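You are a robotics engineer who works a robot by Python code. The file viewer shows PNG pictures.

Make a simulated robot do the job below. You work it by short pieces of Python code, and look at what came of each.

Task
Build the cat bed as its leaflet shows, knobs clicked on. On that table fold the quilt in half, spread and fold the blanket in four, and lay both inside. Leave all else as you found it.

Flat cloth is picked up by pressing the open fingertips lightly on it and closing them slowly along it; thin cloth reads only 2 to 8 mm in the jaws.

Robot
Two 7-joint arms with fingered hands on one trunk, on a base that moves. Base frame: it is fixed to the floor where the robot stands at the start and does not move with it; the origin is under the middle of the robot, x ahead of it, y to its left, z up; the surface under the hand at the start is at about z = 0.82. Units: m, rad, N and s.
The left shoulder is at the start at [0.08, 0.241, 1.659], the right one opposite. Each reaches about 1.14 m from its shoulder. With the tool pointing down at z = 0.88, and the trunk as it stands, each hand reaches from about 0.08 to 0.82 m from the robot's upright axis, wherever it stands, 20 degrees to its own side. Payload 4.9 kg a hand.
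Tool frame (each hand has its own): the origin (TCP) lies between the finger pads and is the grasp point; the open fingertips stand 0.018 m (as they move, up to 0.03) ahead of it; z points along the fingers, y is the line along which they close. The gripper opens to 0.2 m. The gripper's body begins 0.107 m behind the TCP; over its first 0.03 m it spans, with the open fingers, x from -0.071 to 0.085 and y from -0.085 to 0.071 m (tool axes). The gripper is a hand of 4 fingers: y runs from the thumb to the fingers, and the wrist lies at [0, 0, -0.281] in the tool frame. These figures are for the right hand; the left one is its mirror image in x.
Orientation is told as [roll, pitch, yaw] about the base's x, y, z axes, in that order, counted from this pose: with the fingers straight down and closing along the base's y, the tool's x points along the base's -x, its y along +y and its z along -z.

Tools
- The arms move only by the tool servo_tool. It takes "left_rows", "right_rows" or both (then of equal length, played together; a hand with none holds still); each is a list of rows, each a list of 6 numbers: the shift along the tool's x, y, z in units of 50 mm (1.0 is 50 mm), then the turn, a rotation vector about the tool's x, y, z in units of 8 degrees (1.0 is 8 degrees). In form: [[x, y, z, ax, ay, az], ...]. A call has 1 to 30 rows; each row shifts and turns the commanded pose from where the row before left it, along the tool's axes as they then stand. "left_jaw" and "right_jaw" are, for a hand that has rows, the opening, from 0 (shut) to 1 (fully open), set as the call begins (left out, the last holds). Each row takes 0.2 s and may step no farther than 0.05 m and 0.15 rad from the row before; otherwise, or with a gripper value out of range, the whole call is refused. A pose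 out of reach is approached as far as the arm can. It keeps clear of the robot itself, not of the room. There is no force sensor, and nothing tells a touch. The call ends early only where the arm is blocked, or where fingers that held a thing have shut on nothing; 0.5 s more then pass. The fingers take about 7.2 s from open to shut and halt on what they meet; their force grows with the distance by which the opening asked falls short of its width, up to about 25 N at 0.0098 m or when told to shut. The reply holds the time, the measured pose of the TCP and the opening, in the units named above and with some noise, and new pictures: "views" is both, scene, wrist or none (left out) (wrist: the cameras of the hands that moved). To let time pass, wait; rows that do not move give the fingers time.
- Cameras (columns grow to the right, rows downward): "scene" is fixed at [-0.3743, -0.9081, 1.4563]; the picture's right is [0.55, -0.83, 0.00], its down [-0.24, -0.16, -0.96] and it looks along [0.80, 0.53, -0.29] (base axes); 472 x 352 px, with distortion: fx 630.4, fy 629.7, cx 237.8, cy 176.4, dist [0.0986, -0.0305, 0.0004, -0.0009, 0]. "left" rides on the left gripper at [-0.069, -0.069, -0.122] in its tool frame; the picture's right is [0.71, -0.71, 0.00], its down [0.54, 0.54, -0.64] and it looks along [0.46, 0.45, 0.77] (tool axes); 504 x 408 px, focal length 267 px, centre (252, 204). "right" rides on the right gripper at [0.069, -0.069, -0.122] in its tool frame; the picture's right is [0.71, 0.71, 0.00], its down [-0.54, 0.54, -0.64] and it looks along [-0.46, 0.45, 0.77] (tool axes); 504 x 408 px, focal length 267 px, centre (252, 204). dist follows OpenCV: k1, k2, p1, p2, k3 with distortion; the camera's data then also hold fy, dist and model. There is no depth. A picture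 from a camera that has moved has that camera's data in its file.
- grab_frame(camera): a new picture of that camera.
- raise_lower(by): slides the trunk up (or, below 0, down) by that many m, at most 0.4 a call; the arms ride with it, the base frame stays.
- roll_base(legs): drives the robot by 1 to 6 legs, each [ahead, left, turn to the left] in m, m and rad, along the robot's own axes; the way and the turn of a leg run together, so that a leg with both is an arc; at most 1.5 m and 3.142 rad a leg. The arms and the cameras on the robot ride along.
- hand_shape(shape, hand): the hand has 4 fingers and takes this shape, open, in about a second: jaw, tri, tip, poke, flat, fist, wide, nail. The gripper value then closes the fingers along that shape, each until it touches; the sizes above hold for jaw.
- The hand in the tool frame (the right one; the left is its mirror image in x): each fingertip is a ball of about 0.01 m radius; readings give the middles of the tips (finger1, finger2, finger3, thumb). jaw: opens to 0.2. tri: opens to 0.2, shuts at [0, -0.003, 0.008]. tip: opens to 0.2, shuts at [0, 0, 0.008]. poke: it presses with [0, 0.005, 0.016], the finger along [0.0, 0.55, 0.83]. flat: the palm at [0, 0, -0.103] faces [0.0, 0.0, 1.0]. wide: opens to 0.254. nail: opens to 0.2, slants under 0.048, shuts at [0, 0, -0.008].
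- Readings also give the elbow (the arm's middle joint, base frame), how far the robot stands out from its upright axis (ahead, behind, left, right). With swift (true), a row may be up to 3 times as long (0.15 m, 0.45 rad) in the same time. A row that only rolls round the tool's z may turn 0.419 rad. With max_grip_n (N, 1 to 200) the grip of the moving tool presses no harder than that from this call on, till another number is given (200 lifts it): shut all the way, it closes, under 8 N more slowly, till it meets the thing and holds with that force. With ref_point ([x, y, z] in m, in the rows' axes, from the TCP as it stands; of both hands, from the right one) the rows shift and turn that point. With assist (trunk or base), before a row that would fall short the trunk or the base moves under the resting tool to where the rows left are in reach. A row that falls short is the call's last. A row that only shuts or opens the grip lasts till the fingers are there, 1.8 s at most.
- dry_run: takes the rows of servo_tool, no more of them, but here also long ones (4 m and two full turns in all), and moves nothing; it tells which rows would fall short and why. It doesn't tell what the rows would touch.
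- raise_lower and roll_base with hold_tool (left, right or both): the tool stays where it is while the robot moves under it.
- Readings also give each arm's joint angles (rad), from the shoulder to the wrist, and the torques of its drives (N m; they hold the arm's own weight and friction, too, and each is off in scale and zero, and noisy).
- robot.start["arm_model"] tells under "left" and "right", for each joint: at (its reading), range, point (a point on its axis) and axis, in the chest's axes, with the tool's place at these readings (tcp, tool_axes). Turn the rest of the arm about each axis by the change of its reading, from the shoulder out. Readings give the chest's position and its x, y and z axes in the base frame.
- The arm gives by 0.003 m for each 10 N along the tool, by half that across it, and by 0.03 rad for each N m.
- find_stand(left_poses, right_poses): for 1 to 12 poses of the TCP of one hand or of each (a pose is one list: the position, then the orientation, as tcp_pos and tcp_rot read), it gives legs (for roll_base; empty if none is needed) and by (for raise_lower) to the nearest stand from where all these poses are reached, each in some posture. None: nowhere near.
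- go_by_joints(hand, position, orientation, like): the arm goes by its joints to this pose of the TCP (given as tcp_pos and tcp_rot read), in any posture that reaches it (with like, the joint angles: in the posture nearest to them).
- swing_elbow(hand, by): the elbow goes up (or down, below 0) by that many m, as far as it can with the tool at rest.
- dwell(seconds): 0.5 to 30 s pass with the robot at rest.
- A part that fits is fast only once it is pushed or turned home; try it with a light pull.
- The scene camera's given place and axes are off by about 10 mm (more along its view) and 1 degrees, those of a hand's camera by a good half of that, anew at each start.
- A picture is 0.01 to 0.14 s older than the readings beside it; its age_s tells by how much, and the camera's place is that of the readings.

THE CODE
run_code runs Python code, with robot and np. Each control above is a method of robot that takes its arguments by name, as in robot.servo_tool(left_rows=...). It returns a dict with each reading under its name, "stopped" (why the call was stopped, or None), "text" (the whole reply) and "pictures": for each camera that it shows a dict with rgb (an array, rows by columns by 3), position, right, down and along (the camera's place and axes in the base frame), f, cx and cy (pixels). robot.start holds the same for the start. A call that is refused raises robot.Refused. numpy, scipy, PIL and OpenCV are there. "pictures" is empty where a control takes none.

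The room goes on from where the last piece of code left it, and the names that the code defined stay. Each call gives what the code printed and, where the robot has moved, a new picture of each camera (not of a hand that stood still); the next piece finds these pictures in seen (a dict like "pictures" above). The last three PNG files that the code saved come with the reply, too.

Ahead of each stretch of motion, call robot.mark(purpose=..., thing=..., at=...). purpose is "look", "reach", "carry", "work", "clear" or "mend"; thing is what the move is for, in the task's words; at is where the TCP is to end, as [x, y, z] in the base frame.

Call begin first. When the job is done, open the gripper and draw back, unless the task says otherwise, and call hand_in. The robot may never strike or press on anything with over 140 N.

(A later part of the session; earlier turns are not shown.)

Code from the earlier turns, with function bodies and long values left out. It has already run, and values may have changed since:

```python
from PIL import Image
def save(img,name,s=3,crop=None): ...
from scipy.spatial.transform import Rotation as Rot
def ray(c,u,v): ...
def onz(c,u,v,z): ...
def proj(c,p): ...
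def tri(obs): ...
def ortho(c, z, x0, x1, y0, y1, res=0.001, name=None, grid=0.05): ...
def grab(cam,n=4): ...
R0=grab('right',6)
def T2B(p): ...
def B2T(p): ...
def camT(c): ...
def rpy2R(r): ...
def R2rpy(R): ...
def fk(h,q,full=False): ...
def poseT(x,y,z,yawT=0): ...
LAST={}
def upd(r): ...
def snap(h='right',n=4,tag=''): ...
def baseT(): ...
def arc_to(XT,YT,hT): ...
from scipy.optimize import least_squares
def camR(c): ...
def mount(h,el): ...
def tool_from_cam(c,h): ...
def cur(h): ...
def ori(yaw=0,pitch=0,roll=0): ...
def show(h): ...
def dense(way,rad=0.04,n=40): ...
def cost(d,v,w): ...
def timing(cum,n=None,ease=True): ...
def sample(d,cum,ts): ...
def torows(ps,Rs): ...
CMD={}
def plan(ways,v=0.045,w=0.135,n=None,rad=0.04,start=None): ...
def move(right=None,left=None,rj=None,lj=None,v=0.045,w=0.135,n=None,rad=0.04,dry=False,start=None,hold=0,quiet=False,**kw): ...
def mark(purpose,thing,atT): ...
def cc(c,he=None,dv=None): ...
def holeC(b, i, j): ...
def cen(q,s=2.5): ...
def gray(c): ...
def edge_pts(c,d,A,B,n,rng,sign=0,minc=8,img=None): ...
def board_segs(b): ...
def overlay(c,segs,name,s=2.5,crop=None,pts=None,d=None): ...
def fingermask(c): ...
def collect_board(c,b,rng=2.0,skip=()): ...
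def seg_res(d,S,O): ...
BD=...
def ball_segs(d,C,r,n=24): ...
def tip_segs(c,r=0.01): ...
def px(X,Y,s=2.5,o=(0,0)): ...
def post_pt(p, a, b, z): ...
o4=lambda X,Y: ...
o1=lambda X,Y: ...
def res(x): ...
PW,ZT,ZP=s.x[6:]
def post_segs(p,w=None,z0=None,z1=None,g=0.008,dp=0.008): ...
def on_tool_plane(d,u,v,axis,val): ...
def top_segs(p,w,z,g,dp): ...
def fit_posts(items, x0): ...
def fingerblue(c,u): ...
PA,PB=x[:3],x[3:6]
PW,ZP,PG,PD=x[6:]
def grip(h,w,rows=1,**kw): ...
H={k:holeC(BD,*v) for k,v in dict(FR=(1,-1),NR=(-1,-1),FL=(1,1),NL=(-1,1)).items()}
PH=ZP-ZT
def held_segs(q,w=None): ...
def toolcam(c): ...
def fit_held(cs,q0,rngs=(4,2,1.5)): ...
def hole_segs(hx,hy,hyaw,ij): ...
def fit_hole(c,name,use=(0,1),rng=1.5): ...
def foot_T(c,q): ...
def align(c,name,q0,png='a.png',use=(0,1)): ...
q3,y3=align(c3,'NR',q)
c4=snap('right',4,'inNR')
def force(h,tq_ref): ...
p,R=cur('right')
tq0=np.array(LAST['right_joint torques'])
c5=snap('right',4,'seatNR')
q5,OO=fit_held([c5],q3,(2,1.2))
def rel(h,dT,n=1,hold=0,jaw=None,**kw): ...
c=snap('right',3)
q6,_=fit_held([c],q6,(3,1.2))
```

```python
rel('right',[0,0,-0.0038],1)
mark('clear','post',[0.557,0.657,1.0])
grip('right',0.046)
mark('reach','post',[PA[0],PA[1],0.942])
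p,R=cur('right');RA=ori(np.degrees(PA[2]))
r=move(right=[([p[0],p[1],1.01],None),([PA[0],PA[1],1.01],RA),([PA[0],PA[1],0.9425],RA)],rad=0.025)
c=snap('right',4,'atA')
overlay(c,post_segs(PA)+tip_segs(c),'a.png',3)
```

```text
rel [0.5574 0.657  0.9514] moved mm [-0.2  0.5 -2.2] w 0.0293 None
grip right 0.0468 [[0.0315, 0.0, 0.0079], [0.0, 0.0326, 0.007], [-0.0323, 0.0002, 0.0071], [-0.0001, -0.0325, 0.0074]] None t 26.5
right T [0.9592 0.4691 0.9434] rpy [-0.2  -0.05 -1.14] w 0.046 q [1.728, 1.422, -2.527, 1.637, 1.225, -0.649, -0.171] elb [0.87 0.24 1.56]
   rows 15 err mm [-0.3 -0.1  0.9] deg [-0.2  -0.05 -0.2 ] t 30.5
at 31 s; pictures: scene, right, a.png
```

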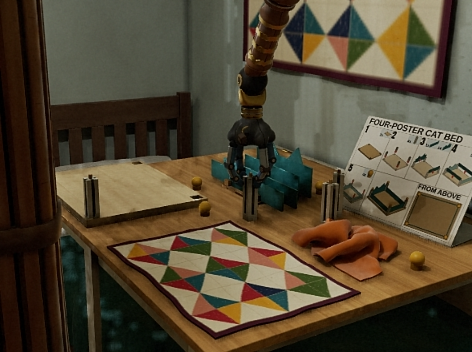

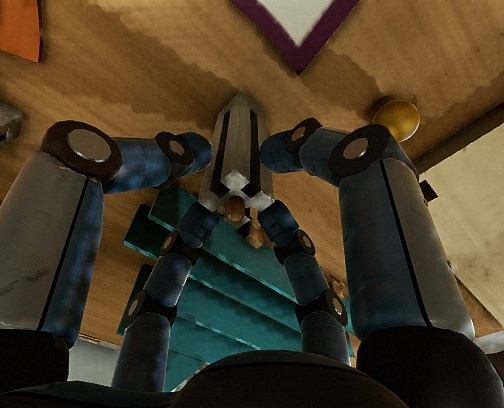

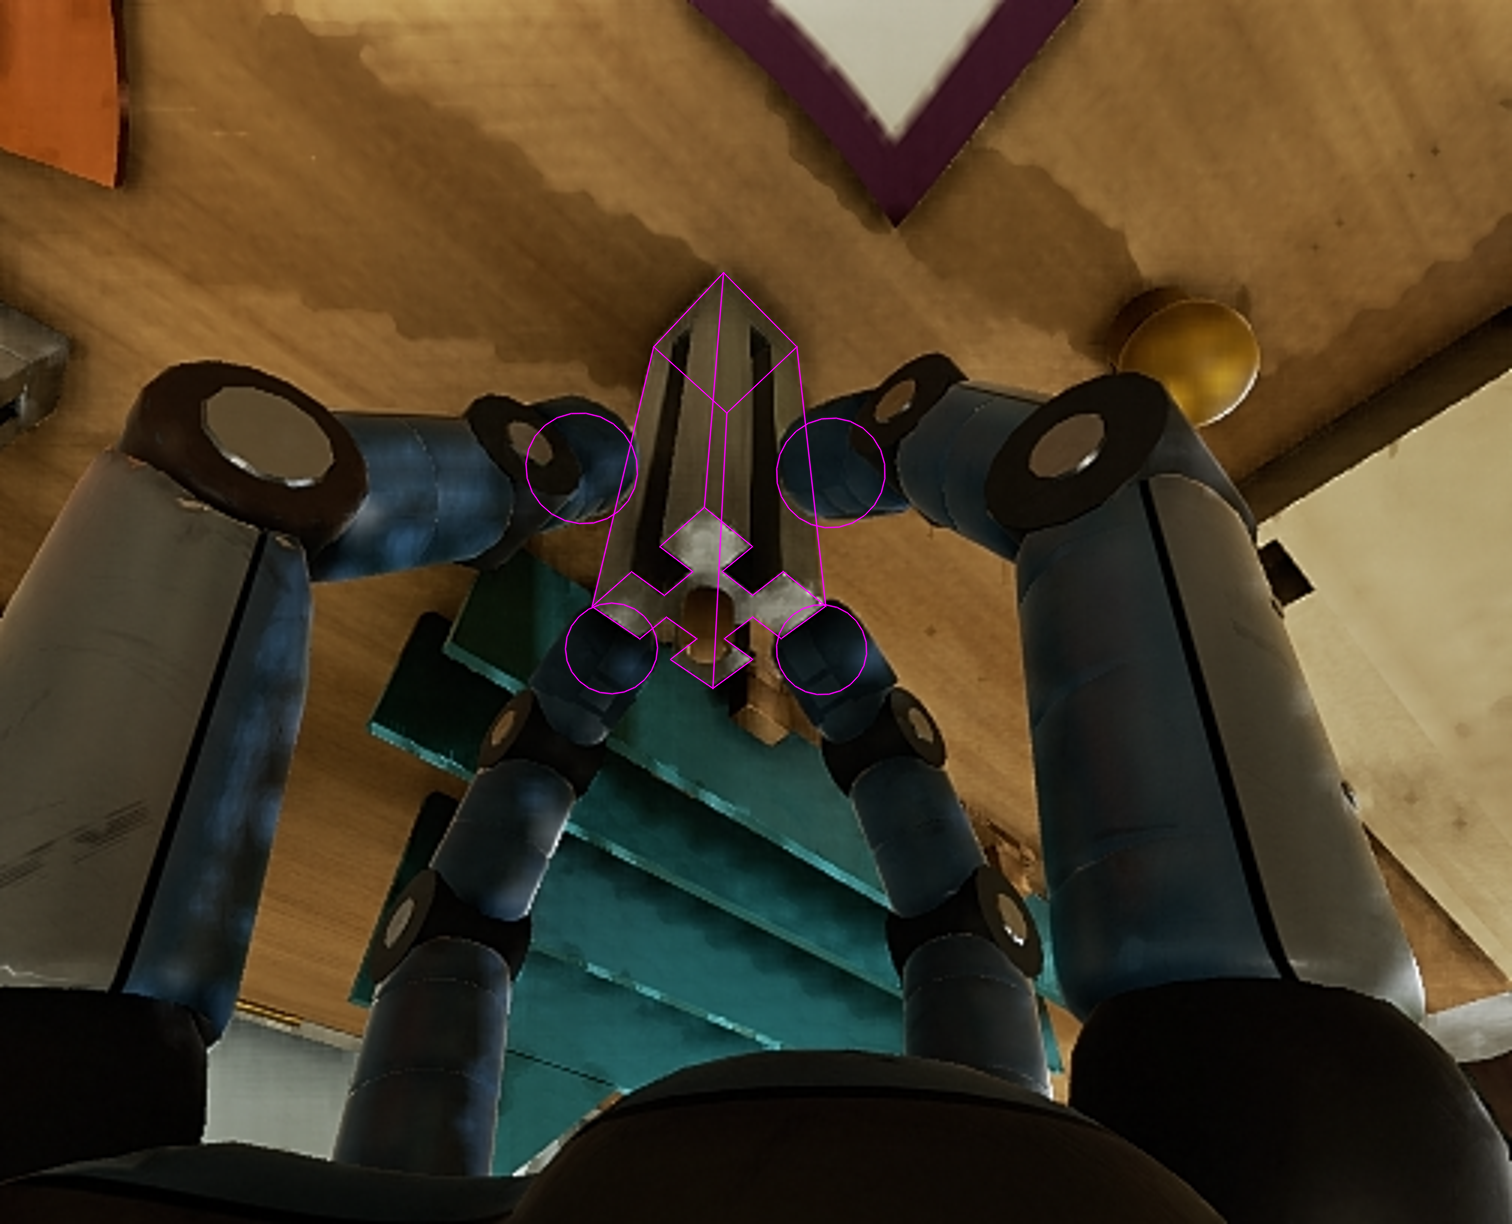

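```python
grip('right',0.0)
hx,hy=H['FR'][:2];mark('carry','post',[hx,hy,0.947])
p,R=cur('right');dz=ZP-p[2]
zh=BD[3]+0.008+PH-dz
move(right=[(p+[0,0,0.07],None),([hx,hy,1.012],ori(0.45)),([hx+0.0008-0.0008,hy,zh],ori(0.45))],rad=0.03)
c3=snap('right',6,'overFR')
q,y=align(c3,'FR',[-0.001,0.001,-dz,0,0,0])
```

```text
grip right 0.0265 [[0.0223, 0.0009, 0.0074], [-0.0003, 0.0215, 0.0072], [-0.0218, 0.0004, 0.0084], [-0.0005, -0.0211, 0.007]] None t 32.0
right T [0.8881 0.6601 0.9722] rpy [ 0.17 -0.08  0.4 ] w 0.0265 q [1.496, 1.333, -2.347, 1.744, 1.098, -0.885, 0.159] elb [0.9  0.35 1.52]
   rows 9 err mm [ 0.1 -1.1  0.4] deg [ 0.17 -0.08 -0.05] t 34.3
held top [-0.86  0.92 -3.42] rot deg [0.14 0.33 0.2 ] foot [ -0.13   0.61 123.43] n [115] res 0.13
hole [0.8876 0.6607 0.0075] vs model mm [-0.31 -0.53 -1.  ] n 28 res 0.04237297716545121
foot [0.8884 0.6611 0.8488] rpy [0.03 0.25 0.2 ] foot-hole mm [0.75 0.43 7.35]
at 34 s; pictures: scene, right, a.png
```

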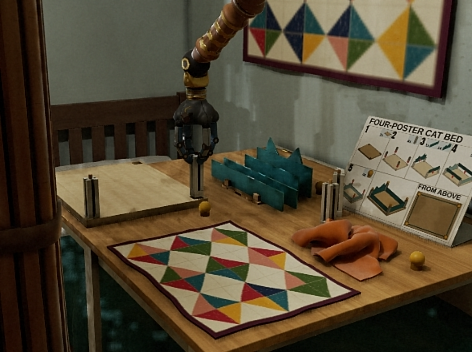

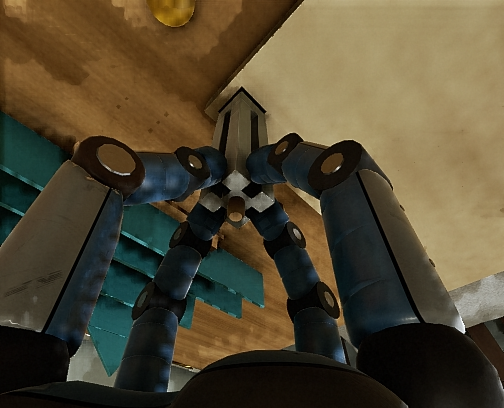

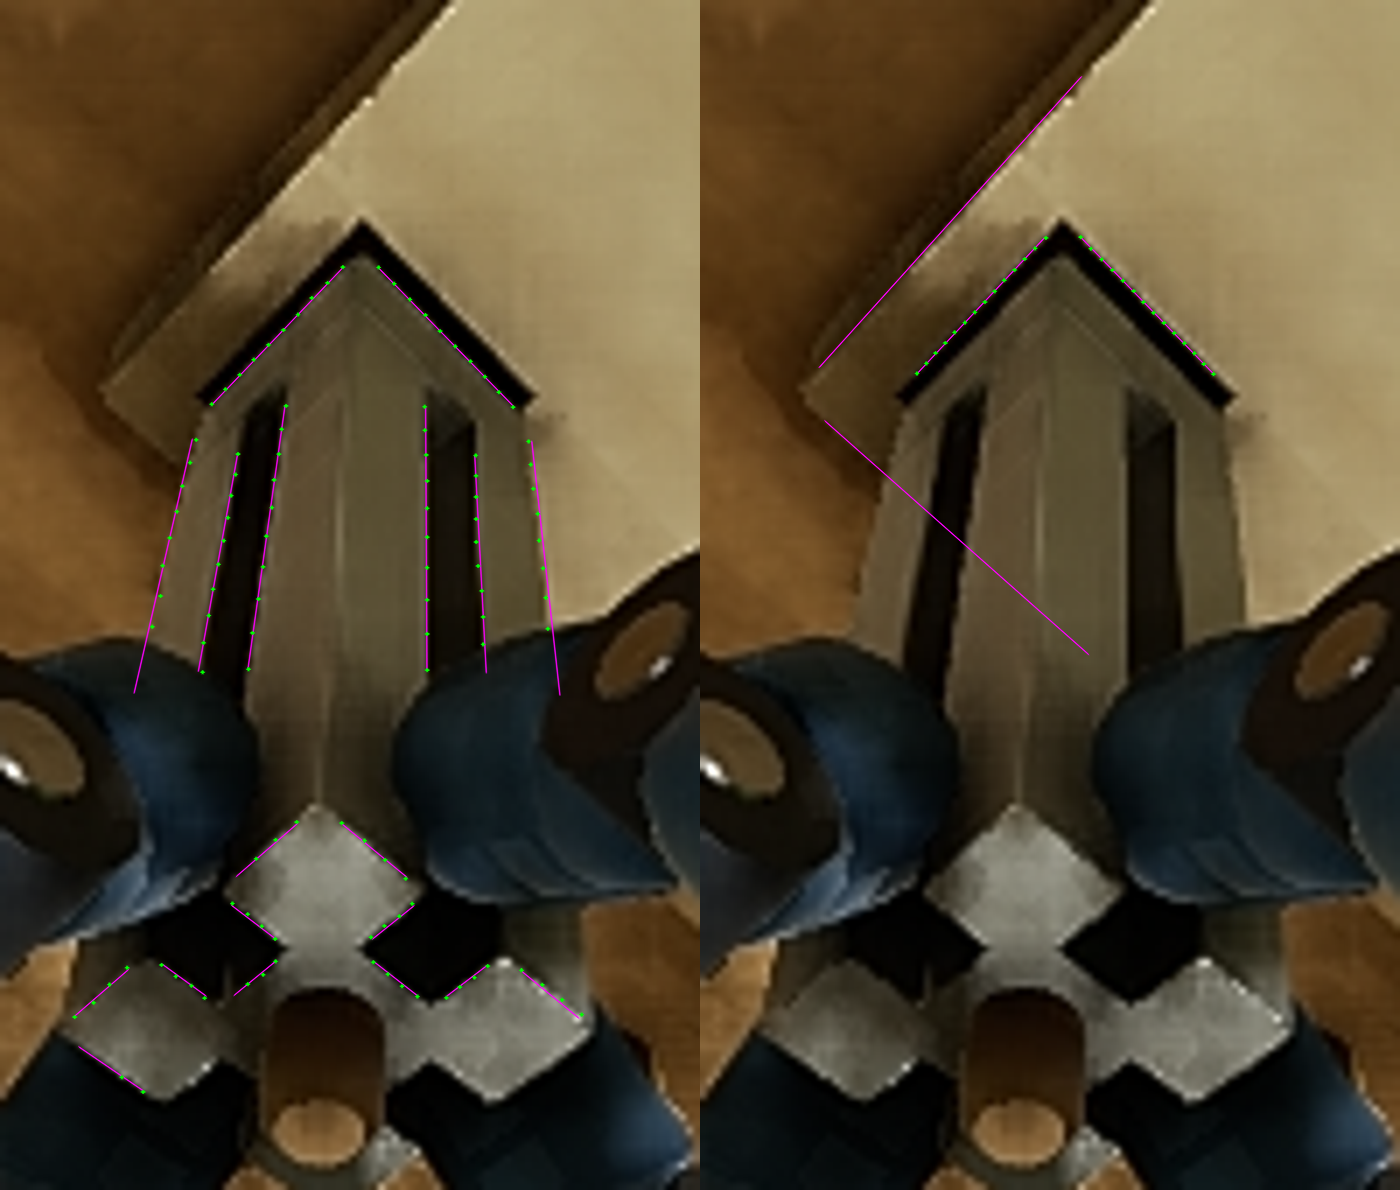

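```python
def insert(c,q,y,name):
    f,Rp=foot_T(c,q);p,R=cur('right');tq0=np.array(LAST['right_joint torques'])
    off=np.r_[y[:2]+0.0002-f[:2],0];h=f[2]-BD[3]
    dyaw=BD[2]-R2rpy(Rp)[2];R2_=Rot.from_euler('z',dyaw).as_matrix()@R
    mark('work','post',p+off-[0,0,h+0.017])
    move(right=[(p+off-[0,0,h*.45],R2_),(p+off-[0,0,h+0.005],R2_)],v=0.004,rad=0.001)
    F=force('right',tq0);e=cur('right')[0][2]-CMD['right'][0][2];print('F',F,'e',e)
    if F[2]>7 or e>0.0022: print('NOT IN');return False
    rel('right',[0,0,-0.0185],4);print('F',force('right',tq0))
    c=snap('right',3,'seat'+name);q2,_=fit_held([c],q,(3,1.2));f=foot_T(c,q2)[0];print('foot',f.round(4))
    return f[2]<0.826
ok=insert(c3,q,y,'FR');print(ok)
```

```text
right T [0.8877 0.6606 0.9597] rpy [0.09 0.   0.88] w 0.0265 q [1.487, 1.314, -2.354, 1.714, 1.094, -0.874, 0.143] elb [0.89 0.35 1.52]
   rows 5 err mm [ 0.2  0.7 -0.1] deg [-0.08  0.08  0.19] t 35.6
F [0.4 1.4 0.6] e -0.00013525739768893708
rel [0.8877 0.6609 0.9474] moved mm [ -0.1   0.3 -12.4] w 0.0269 None
F [ 0.3  1.4 14.6]
held top [-0.91  0.81 -4.13] rot deg [0.11 0.19 0.7 ] foot [ -0.48   0.56 122.73] n [89] res 0.13
foot [0.8884 0.6617 0.8246]
True
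at 37 s; pictures: scene, right
```

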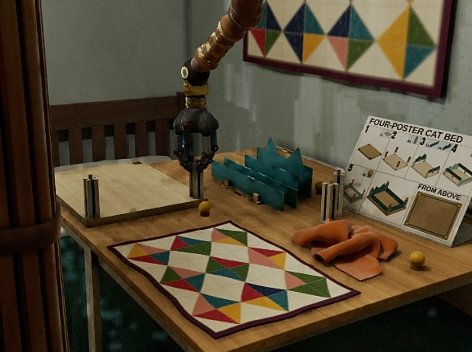

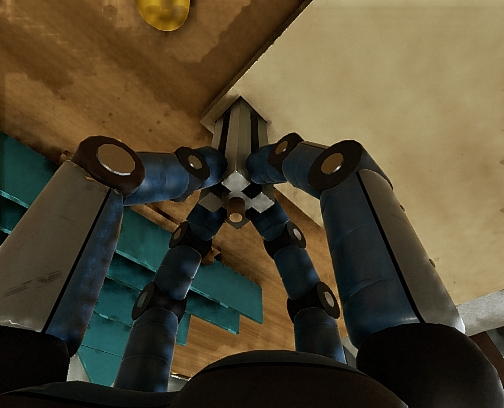

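```python
d=cc(R0);PC0=onz(d,*px(247,445,7,(70,230)),ZP);PD0=onz(d,*px(177,610,7,(70,230)),ZP);print(PC0,PD0)
def release(h,w=0.046,up=0.005):
    p,R=cur(h);rel(h,[0,0,up],1,jaw=w,hold=2)
mark('clear','post',[0.888,0.661,1.02])
release('right')
p,R=cur('right')
mark('reach','post',[PC0[0],PC0[1],0.943])
move(right=[([p[0],p[1],1.02],None),([1.0,0.45,1.05],None)],rad=0.03)
c=snap('right',3,'toC')
r=upd(robot.raise_lower(by=-0.25,hold_tool='right'));print(r['stopped']);show('right');show('left');print(r['trunk travel left (down, up)'])
c=snap('right',3,'toC2');save(c['rgb'],'a.png',2.5)
move(right=[([PC0[0],PC0[1],1.02],None),([PC0[0],PC0[1],0.943],None),([PD0[0],PD0[1],0.943],None)],dry=True)
```

```text
[1.11777177 0.3058886  0.94761836] [1.20404439 0.37383295 0.94761836]
rel [0.887  0.6607 0.9462] moved mm [-0.7 -0.2 -1.2] w 0.048 None
right T [1.0001 0.4499 1.0509] rpy [ 0.2  -0.07  0.88] w 0.0452 q [1.864, 1.552, -2.354, 1.754, 1.363, -0.805, -0.386] elb [0.85 0.19 1.62]
   rows 9 err mm [ 0.1 -0.1  0.9] deg [ 0.05 -0.01 -0.  ] t 40.7
None
right T [1.0001 0.4497 1.0516] rpy [ 0.15 -0.1   0.89] w 0.0452 q [1.868, 2.133, -2.29, 2.03, 1.915, -0.738, -0.572] elb [0.81 0.22 1.62]
left T [0.1432 1.1786 0.861 ] rpy [ 0.02 -0.15 69.86] w 0.2001 q [-0.728, 0.829, 1.456, 1.644, -0.827, -1.703, 0.754] elb [0.3  0.79 1.11]
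[-0.427, 0.413]
10 rows: every row is in reach
right fingertips at the last pose, as now bent (base frame): [[1.222, -0.12, 0.933], [1.265, -0.102, 0.934], [1.283, -0.145, 0.933], [1.24, -0.163, 0.934]]
at 45 s; pictures: scene, right, left, a.png
```

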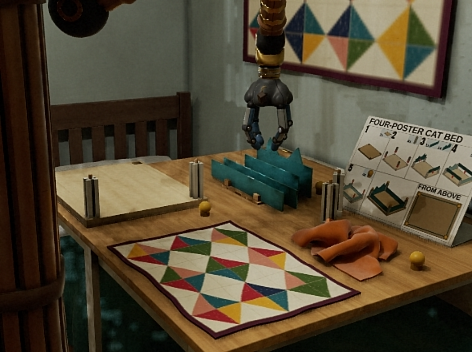

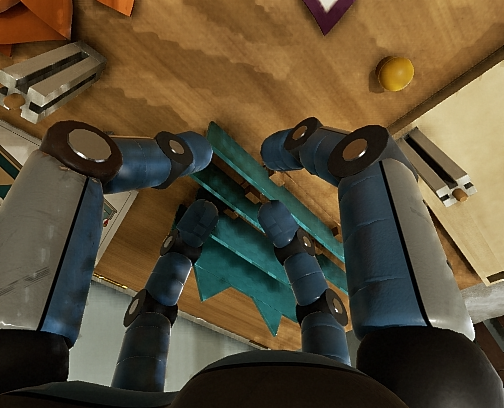

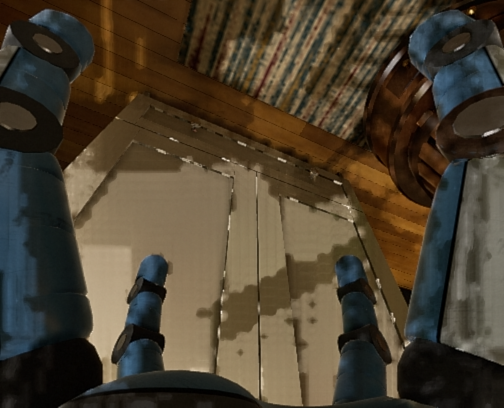

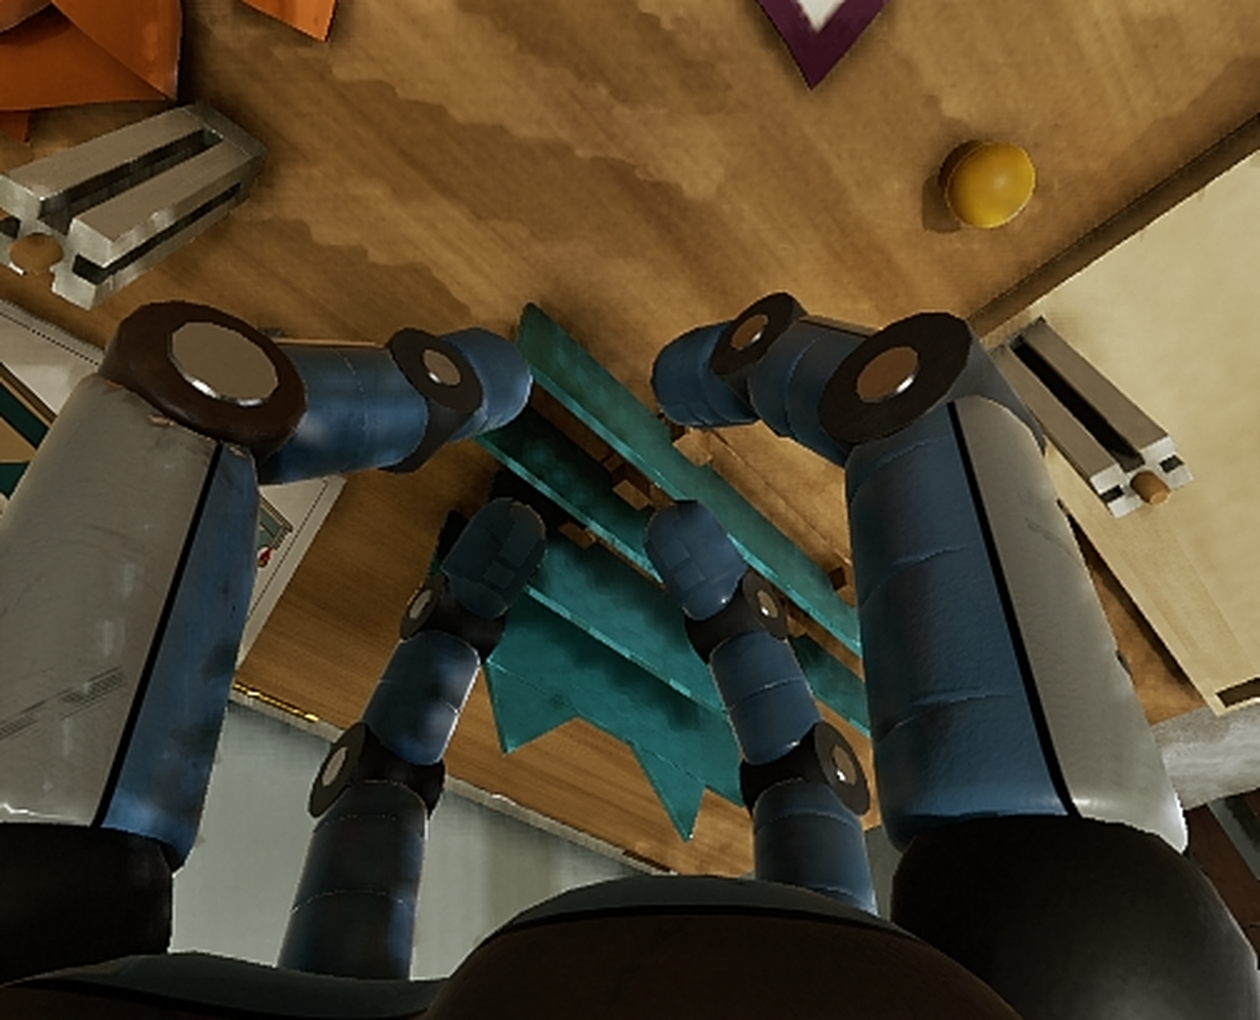

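```python
cC=c
def fit_post_pts(ob,x0):
    s=least_squares(lambda x:np.concatenate([proj(cc(c),post_pt(x,a*PW/2,b*PW/2,ZP if t else ZT))-u for c,a,b,t,u in ob]),x0);print(s.x.round(4),np.degrees(s.x[2]).round(1),s.fun.round(1));return s.x
PC=fit_post_pts([(cC,-1,1,1,px(113,237)),(cC,1,1,1,px(88,308)),(cC,-1,1,0,px(268,148)),(cC,-1,-1,0,px(205,102))],[1.118,.306,0])
PRI=np.array([1e-5,1e-5,1e-5,1e-5])
PC=fit_posts([(0,cC)],np.r_[PC,PW,ZP,PG,PD])[:3];print(PC)
i1=overlay(cC,post_segs(PC),None,6,(0,20,130,150))
RC=ori(np.degrees(PC[2]))
move(right=[([PC[0],PC[1],1.0],RC)])
cC2=snap('right',4,'overC')
Image.fromarray(i1).save('b.png');overlay(cC2,post_segs(PC)+post_segs([PD0[0],PD0[1],0]),'a.png',3)
```

```text
[1.116  0.3076 0.0927] 5.3 [ 0.4  1.   0.4  0.5  0.7  0.1 -1.8 -1.9]
[42] 0.11353907667850509
[1.11713361 0.30748563 0.10292156]
right T [1.1165 0.3072 0.9989] rpy [-0.1   0.2   5.54] w 0.0452 q [1.864, 1.991, -2.478, 1.59, 2.182, -0.757, -1.199] elb [0.83 0.2  1.56]
   rows 7 err mm [-0.6 -0.3 -1.1] deg [-0.12  0.19 -0.36] t 46.7
at 47 s; pictures: scene, right, b.png, a.png
```

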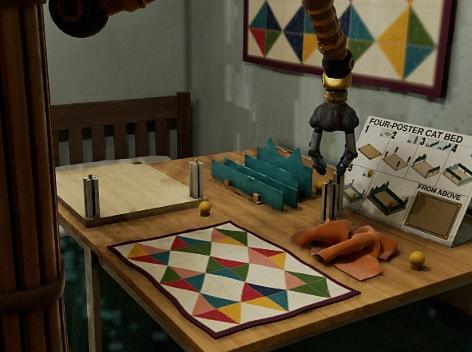

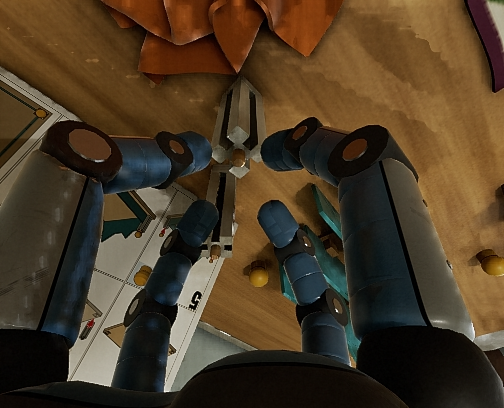

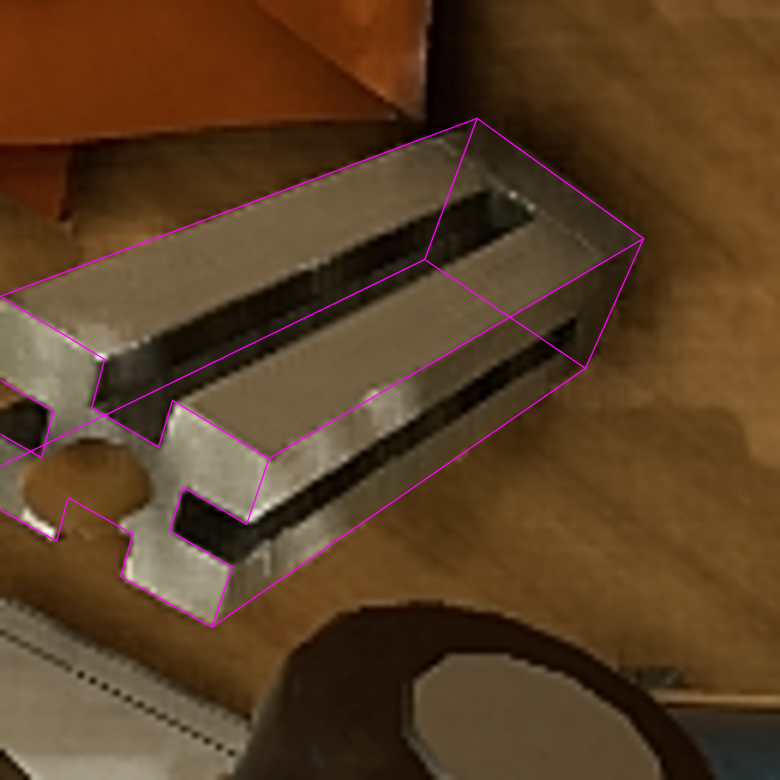

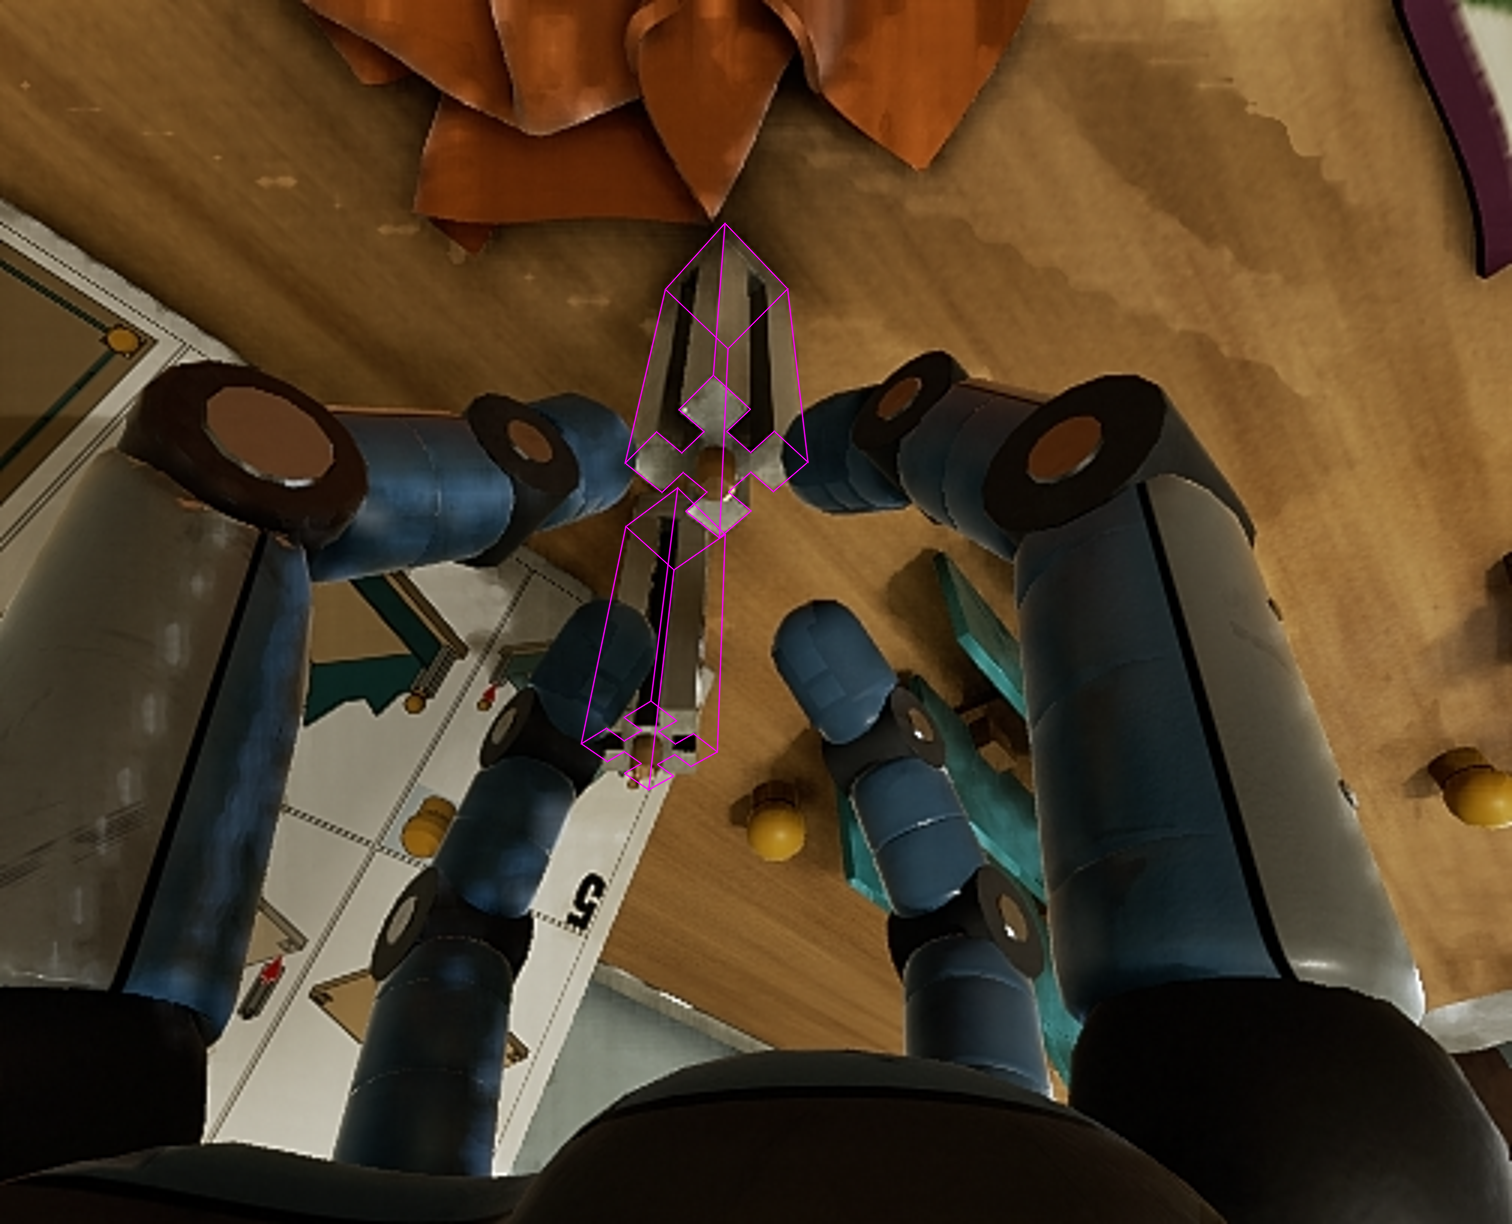

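```python
PC=fit_posts([(0,cC),(0,cC2)],np.r_[PC,PW,ZP,PG,PD])[:3];print(PC)
move(right=[([PC[0],PC[1],0.943],ori(np.degrees(PC[2])))],v=0.02)
cC3=snap('right',3,'atC')
grip('right',0.0)
hx,hy=H['NL'][:2];mark('carry','post',[hx,hy,0.947])
p,R=cur('right');dz=ZP-p[2];zh=BD[3]+0.008+PH-dz
way=[(p+[0,0,0.07],None),([0.97,0.50,1.115],ori(3)),([0.80,0.75,1.115],ori(0.45)),([hx,hy,1.03],ori(0.45)),([hx-0.0005,hy-0.0007,zh],ori(0.45))]
r=move(right=way,rad=0.05,dry=True)
if 'every row' in r['text']:
    move(right=way,rad=0.05)
    c3=snap('right',6,'overNL')
    q,y=align(c3,'NL',[-0.001,0.001,-dz,0,0,0])
```

```text
[42, 46] 0.11507455398617138
[1.11717866 0.30749523 0.10395969]
right T [1.1174 0.3073 0.9433] rpy [ 0.18 -0.11  6.01] w 0.0452 q [1.838, 1.901, -2.519, 1.541, 2.133, -0.703, -1.189] elb [0.84 0.2  1.52]
   rows 4 err mm [ 0.2 -0.2  0.3] deg [ 0.19 -0.09  0.06] t 48.0
grip right 0.0285 [[0.0224, 0.0001, 0.0073], [-0.0001, 0.0217, 0.0063], [-0.0221, 0.0006, 0.0068], [-0.0004, -0.0213, 0.0067]] None t 49.4
27 rows: right hand would fall short: row 6, 7, 8 (row 6: joint 1, 2 at its end (1 is at the shoulder); short by 0.034 m and 0.0 rad; another posture of the arm reaches the last pose; with assist the robot looks for a place from which the rows are in reach)
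right fingertips at the last pose, as now bent (base frame): [[0.922, 0.807, 0.961], [0.95, 0.819, 0.961], [0.962, 0.79, 0.962], [0.934, 0.779, 0.962]]
at 49 s; pictures: scene, right
```

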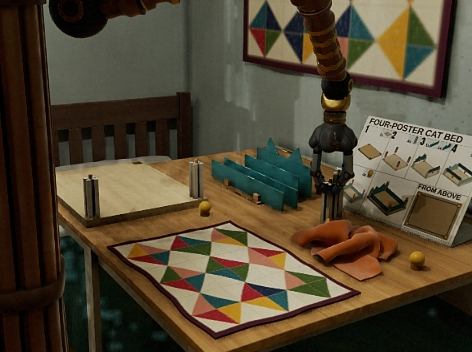

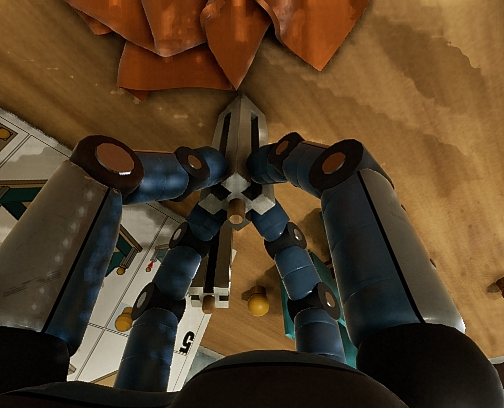

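```python
way=[(p+[0,0,0.065],None),([0.93,0.44,1.02],ori(3)),([0.73,0.66,1.02],ori(0.45)),([hx,hy,1.01],ori(0.45)),([hx-0.0005,hy-0.0007,zh],ori(0.45))]
r=move(right=way,rad=0.06,dry=True)
if 'every row' in r['text']:
    move(right=way,rad=0.06)
    c3=snap('right',6,'overNL')
    q,y=align(c3,'NL',[-0.001,0.001,-dz,0,0,0])
```

```text
26 rows: every row is in reach
right fingertips at the last pose, as now bent (base frame): [[0.922, 0.807, 0.962], [0.951, 0.819, 0.962], [0.963, 0.79, 0.962], [0.934, 0.779, 0.962]]
right T [0.55   1.106  0.9696] rpy [0.14 0.06 0.79] w 0.0285 q [0.435, 1.569, -1.93, 1.492, 1.593, -1.208, 0.689] elb [0.76 0.78 1.39]
   rows 26 err mm [-3.4 -2.2 -2. ] deg [0.14 0.06 0.34] t 55.2
held top [-1.22  1.3  -4.52] rot deg [0.08 0.43 0.11] foot [ -0.27   1.13 122.33] n [106] res 0.12
hole [0.5519 1.1075 0.0076] vs model mm [-1.98 -1.44 -0.86] n 21 res 0.06574575329754143
foot [0.5501 1.1075 0.8473] rpy [0.06 0.49 0.68] foot-hole mm [-1.83 -0.02  5.85]
at 55 s; pictures: scene, right, a.png
```

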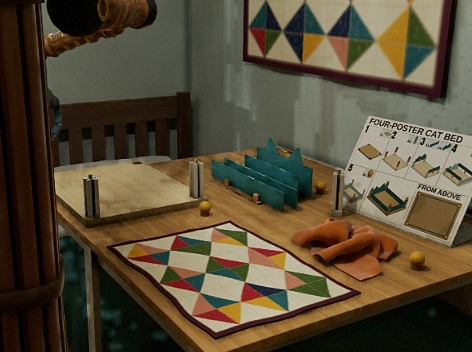

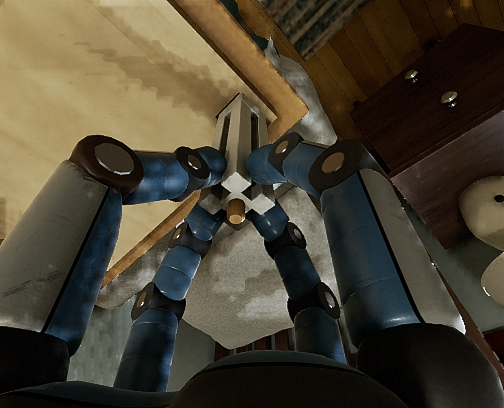

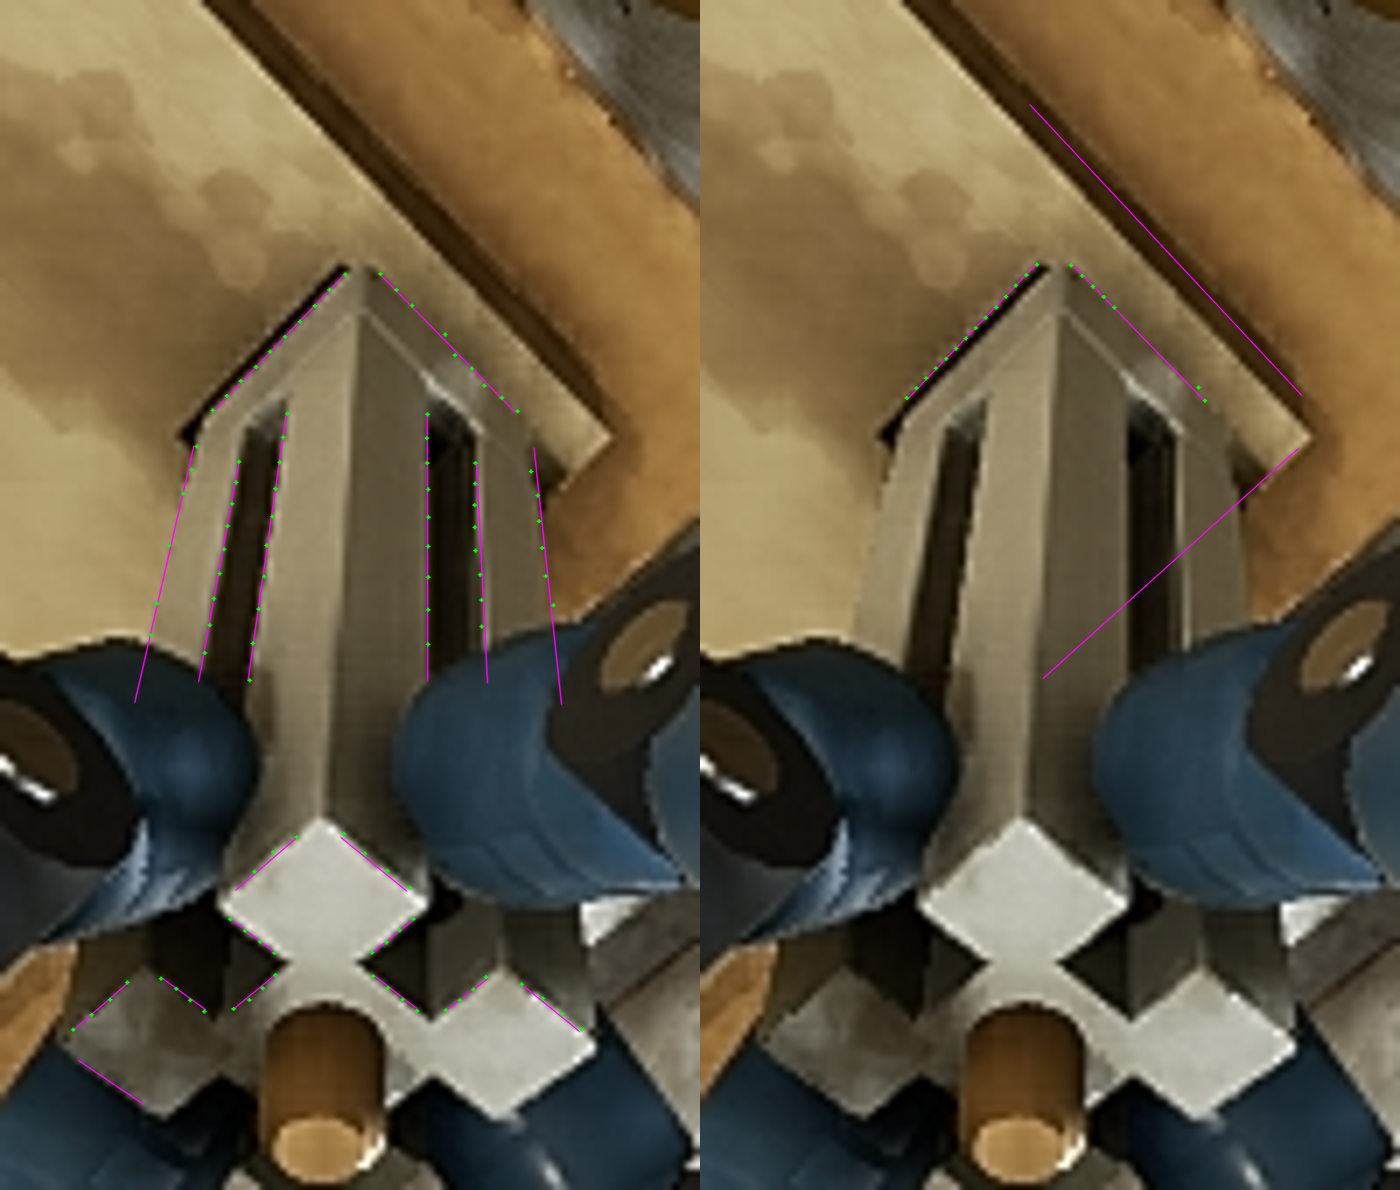

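```python
y,O=fit_hole(c3,'NL',(1,2),2.0)
f,Rp=foot_T(c3,q);print(f-np.r_[y[:2],BD[3]])
p,R=cur('right')
R2_=Rot.from_matrix(ori(np.degrees(BD[2]))@Rp.T).as_matrix()@R
tgt=np.r_[y[:2]+0.0002,BD[3]+0.004]-R2_@(R.T@(f-p))
move(right=[(tgt,R2_)],v=0.004,n=2)
c3=snap('right',6,'overNL2');H['NL'][:2]=y[:2]
q,y=align(c3,'NL',q);fit_hole(c3,'NL',(1,2));
```

```text
hole [0.5547 1.1075 0.0076] vs model mm [ 0.79 -1.42 -0.9 ] n 28 res 0.05574961797110282
[-0.00460209 -0.00003263  0.00585181]
right T [0.5534 1.1069 0.9674] rpy [-0.2  -0.27  0.8 ] w 0.0285 q [0.431, 1.566, -1.934, 1.482, 1.593, -1.213, 0.682] elb [0.76 0.78 1.39]
   rows 2 err mm [-0.3  0.5 -0.3] deg [-0.28  0.15  0.21] t 55.9
held top [-1.37  1.43 -4.3 ] rot deg [0.06 0.37 0.08] foot [ -0.54   1.28 122.55] n [100] res 0.14
hole [0.5542 1.1073 0.0062] vs model mm [-0.47 -0.26 -2.21] n 28 res 0.08171991692321008
foot [0.5545 1.1077 0.8448] rpy [-0.26  0.1   0.72] foot-hole mm [0.3  0.48 3.42]
hole [0.5547 1.1072 0.0074] vs model mm [-0.01 -0.26 -1.05] n 28 res 0.05374100948687851
at 56 s; pictures: scene, right, a.png
```

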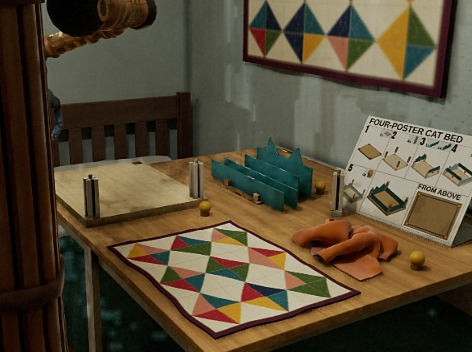

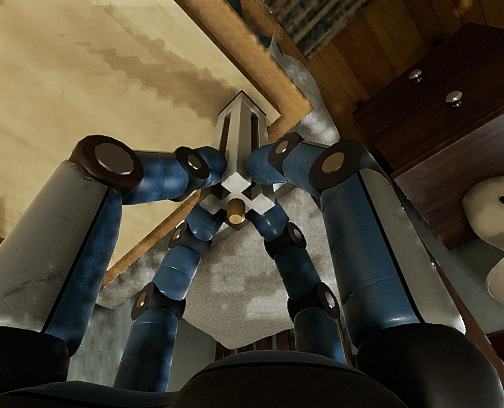

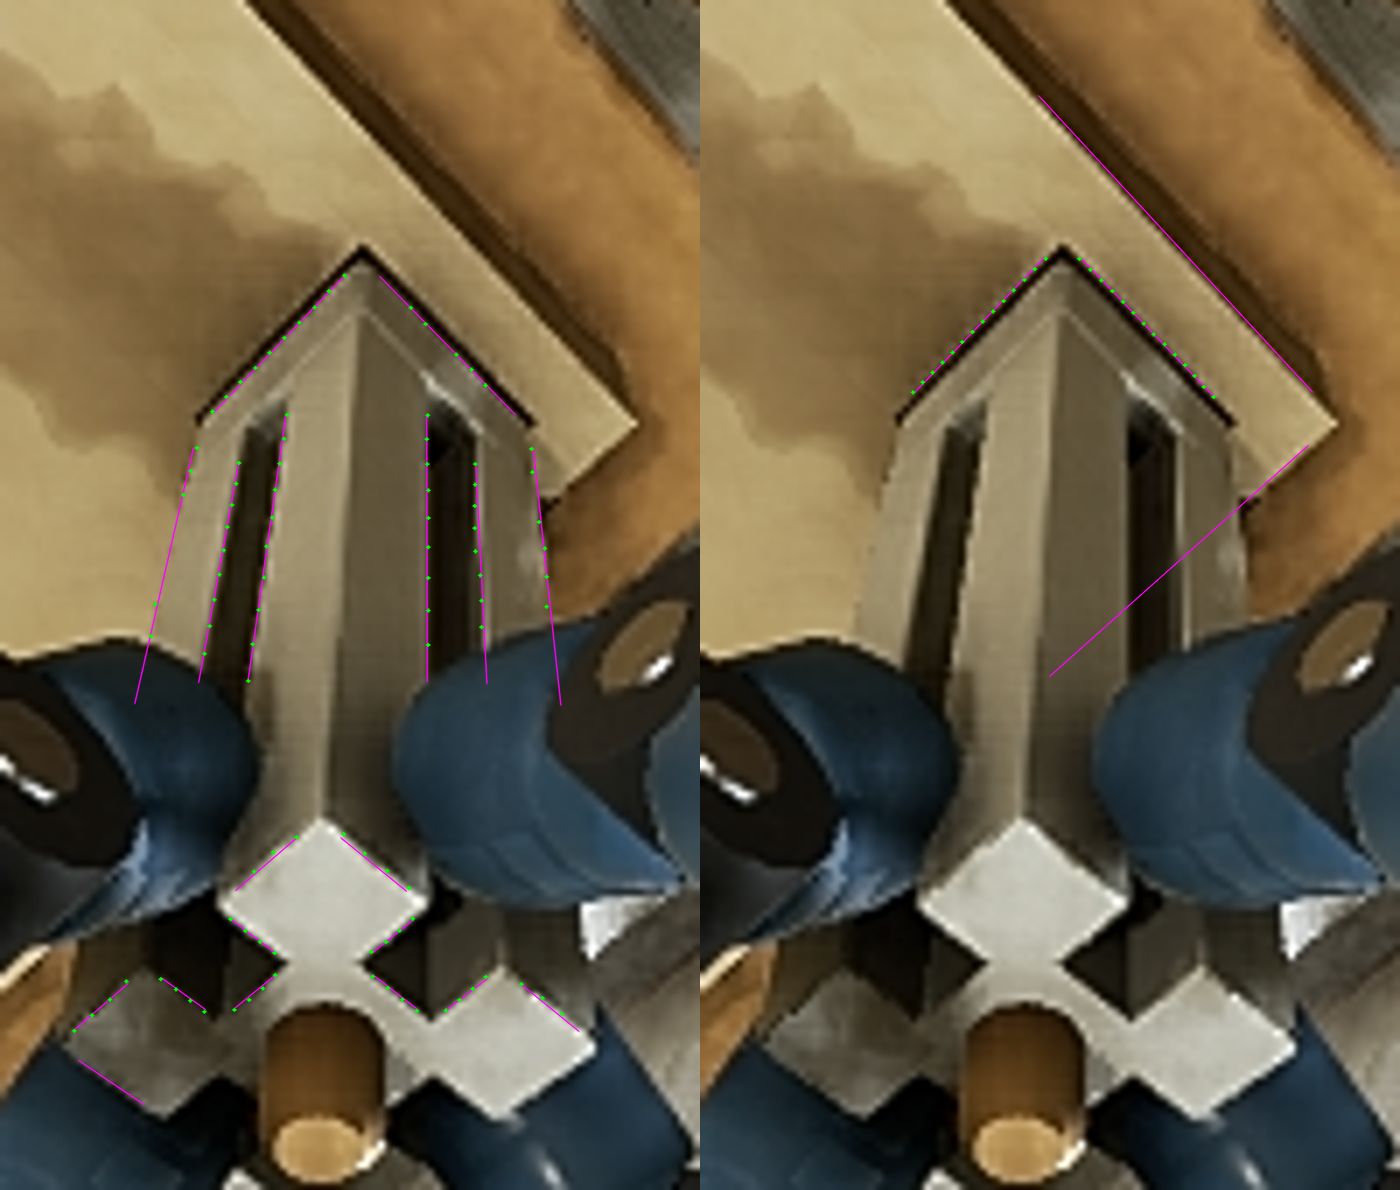

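```python
ok=insert(c3,q,y,'NL');print(ok)
save(cC3['rgb'],'a.png',8,(150,200,300,340))
```

```text
right T [0.554  1.1064 0.9593] rpy [-0.18 -0.61  0.41] w 0.0285 q [0.428, 1.555, -1.939, 1.477, 1.58, -1.21, 0.693] elb [0.76 0.78 1.39]
   rows 4 err mm [ 0.7 -0.2  0.3] deg [ 0.02 -0.33 -0.16] t 57.0
F [-0.1  4.3 -1.7] e 0.0003480586757419468
rel [0.5541 1.1067 0.9453] moved mm [  0.1   0.3 -14. ] w 0.0285 None
F [1.7 3.2 8. ]
held top [-0.96  0.79 -5.75] rot deg [-0.66 -0.19  0.15] foot [ -1.39   2.25 121.09] n [83] res 0.13
foot [0.5567 1.1087 0.8242]
True
at 58 s; pictures: scene, right, a.png
```

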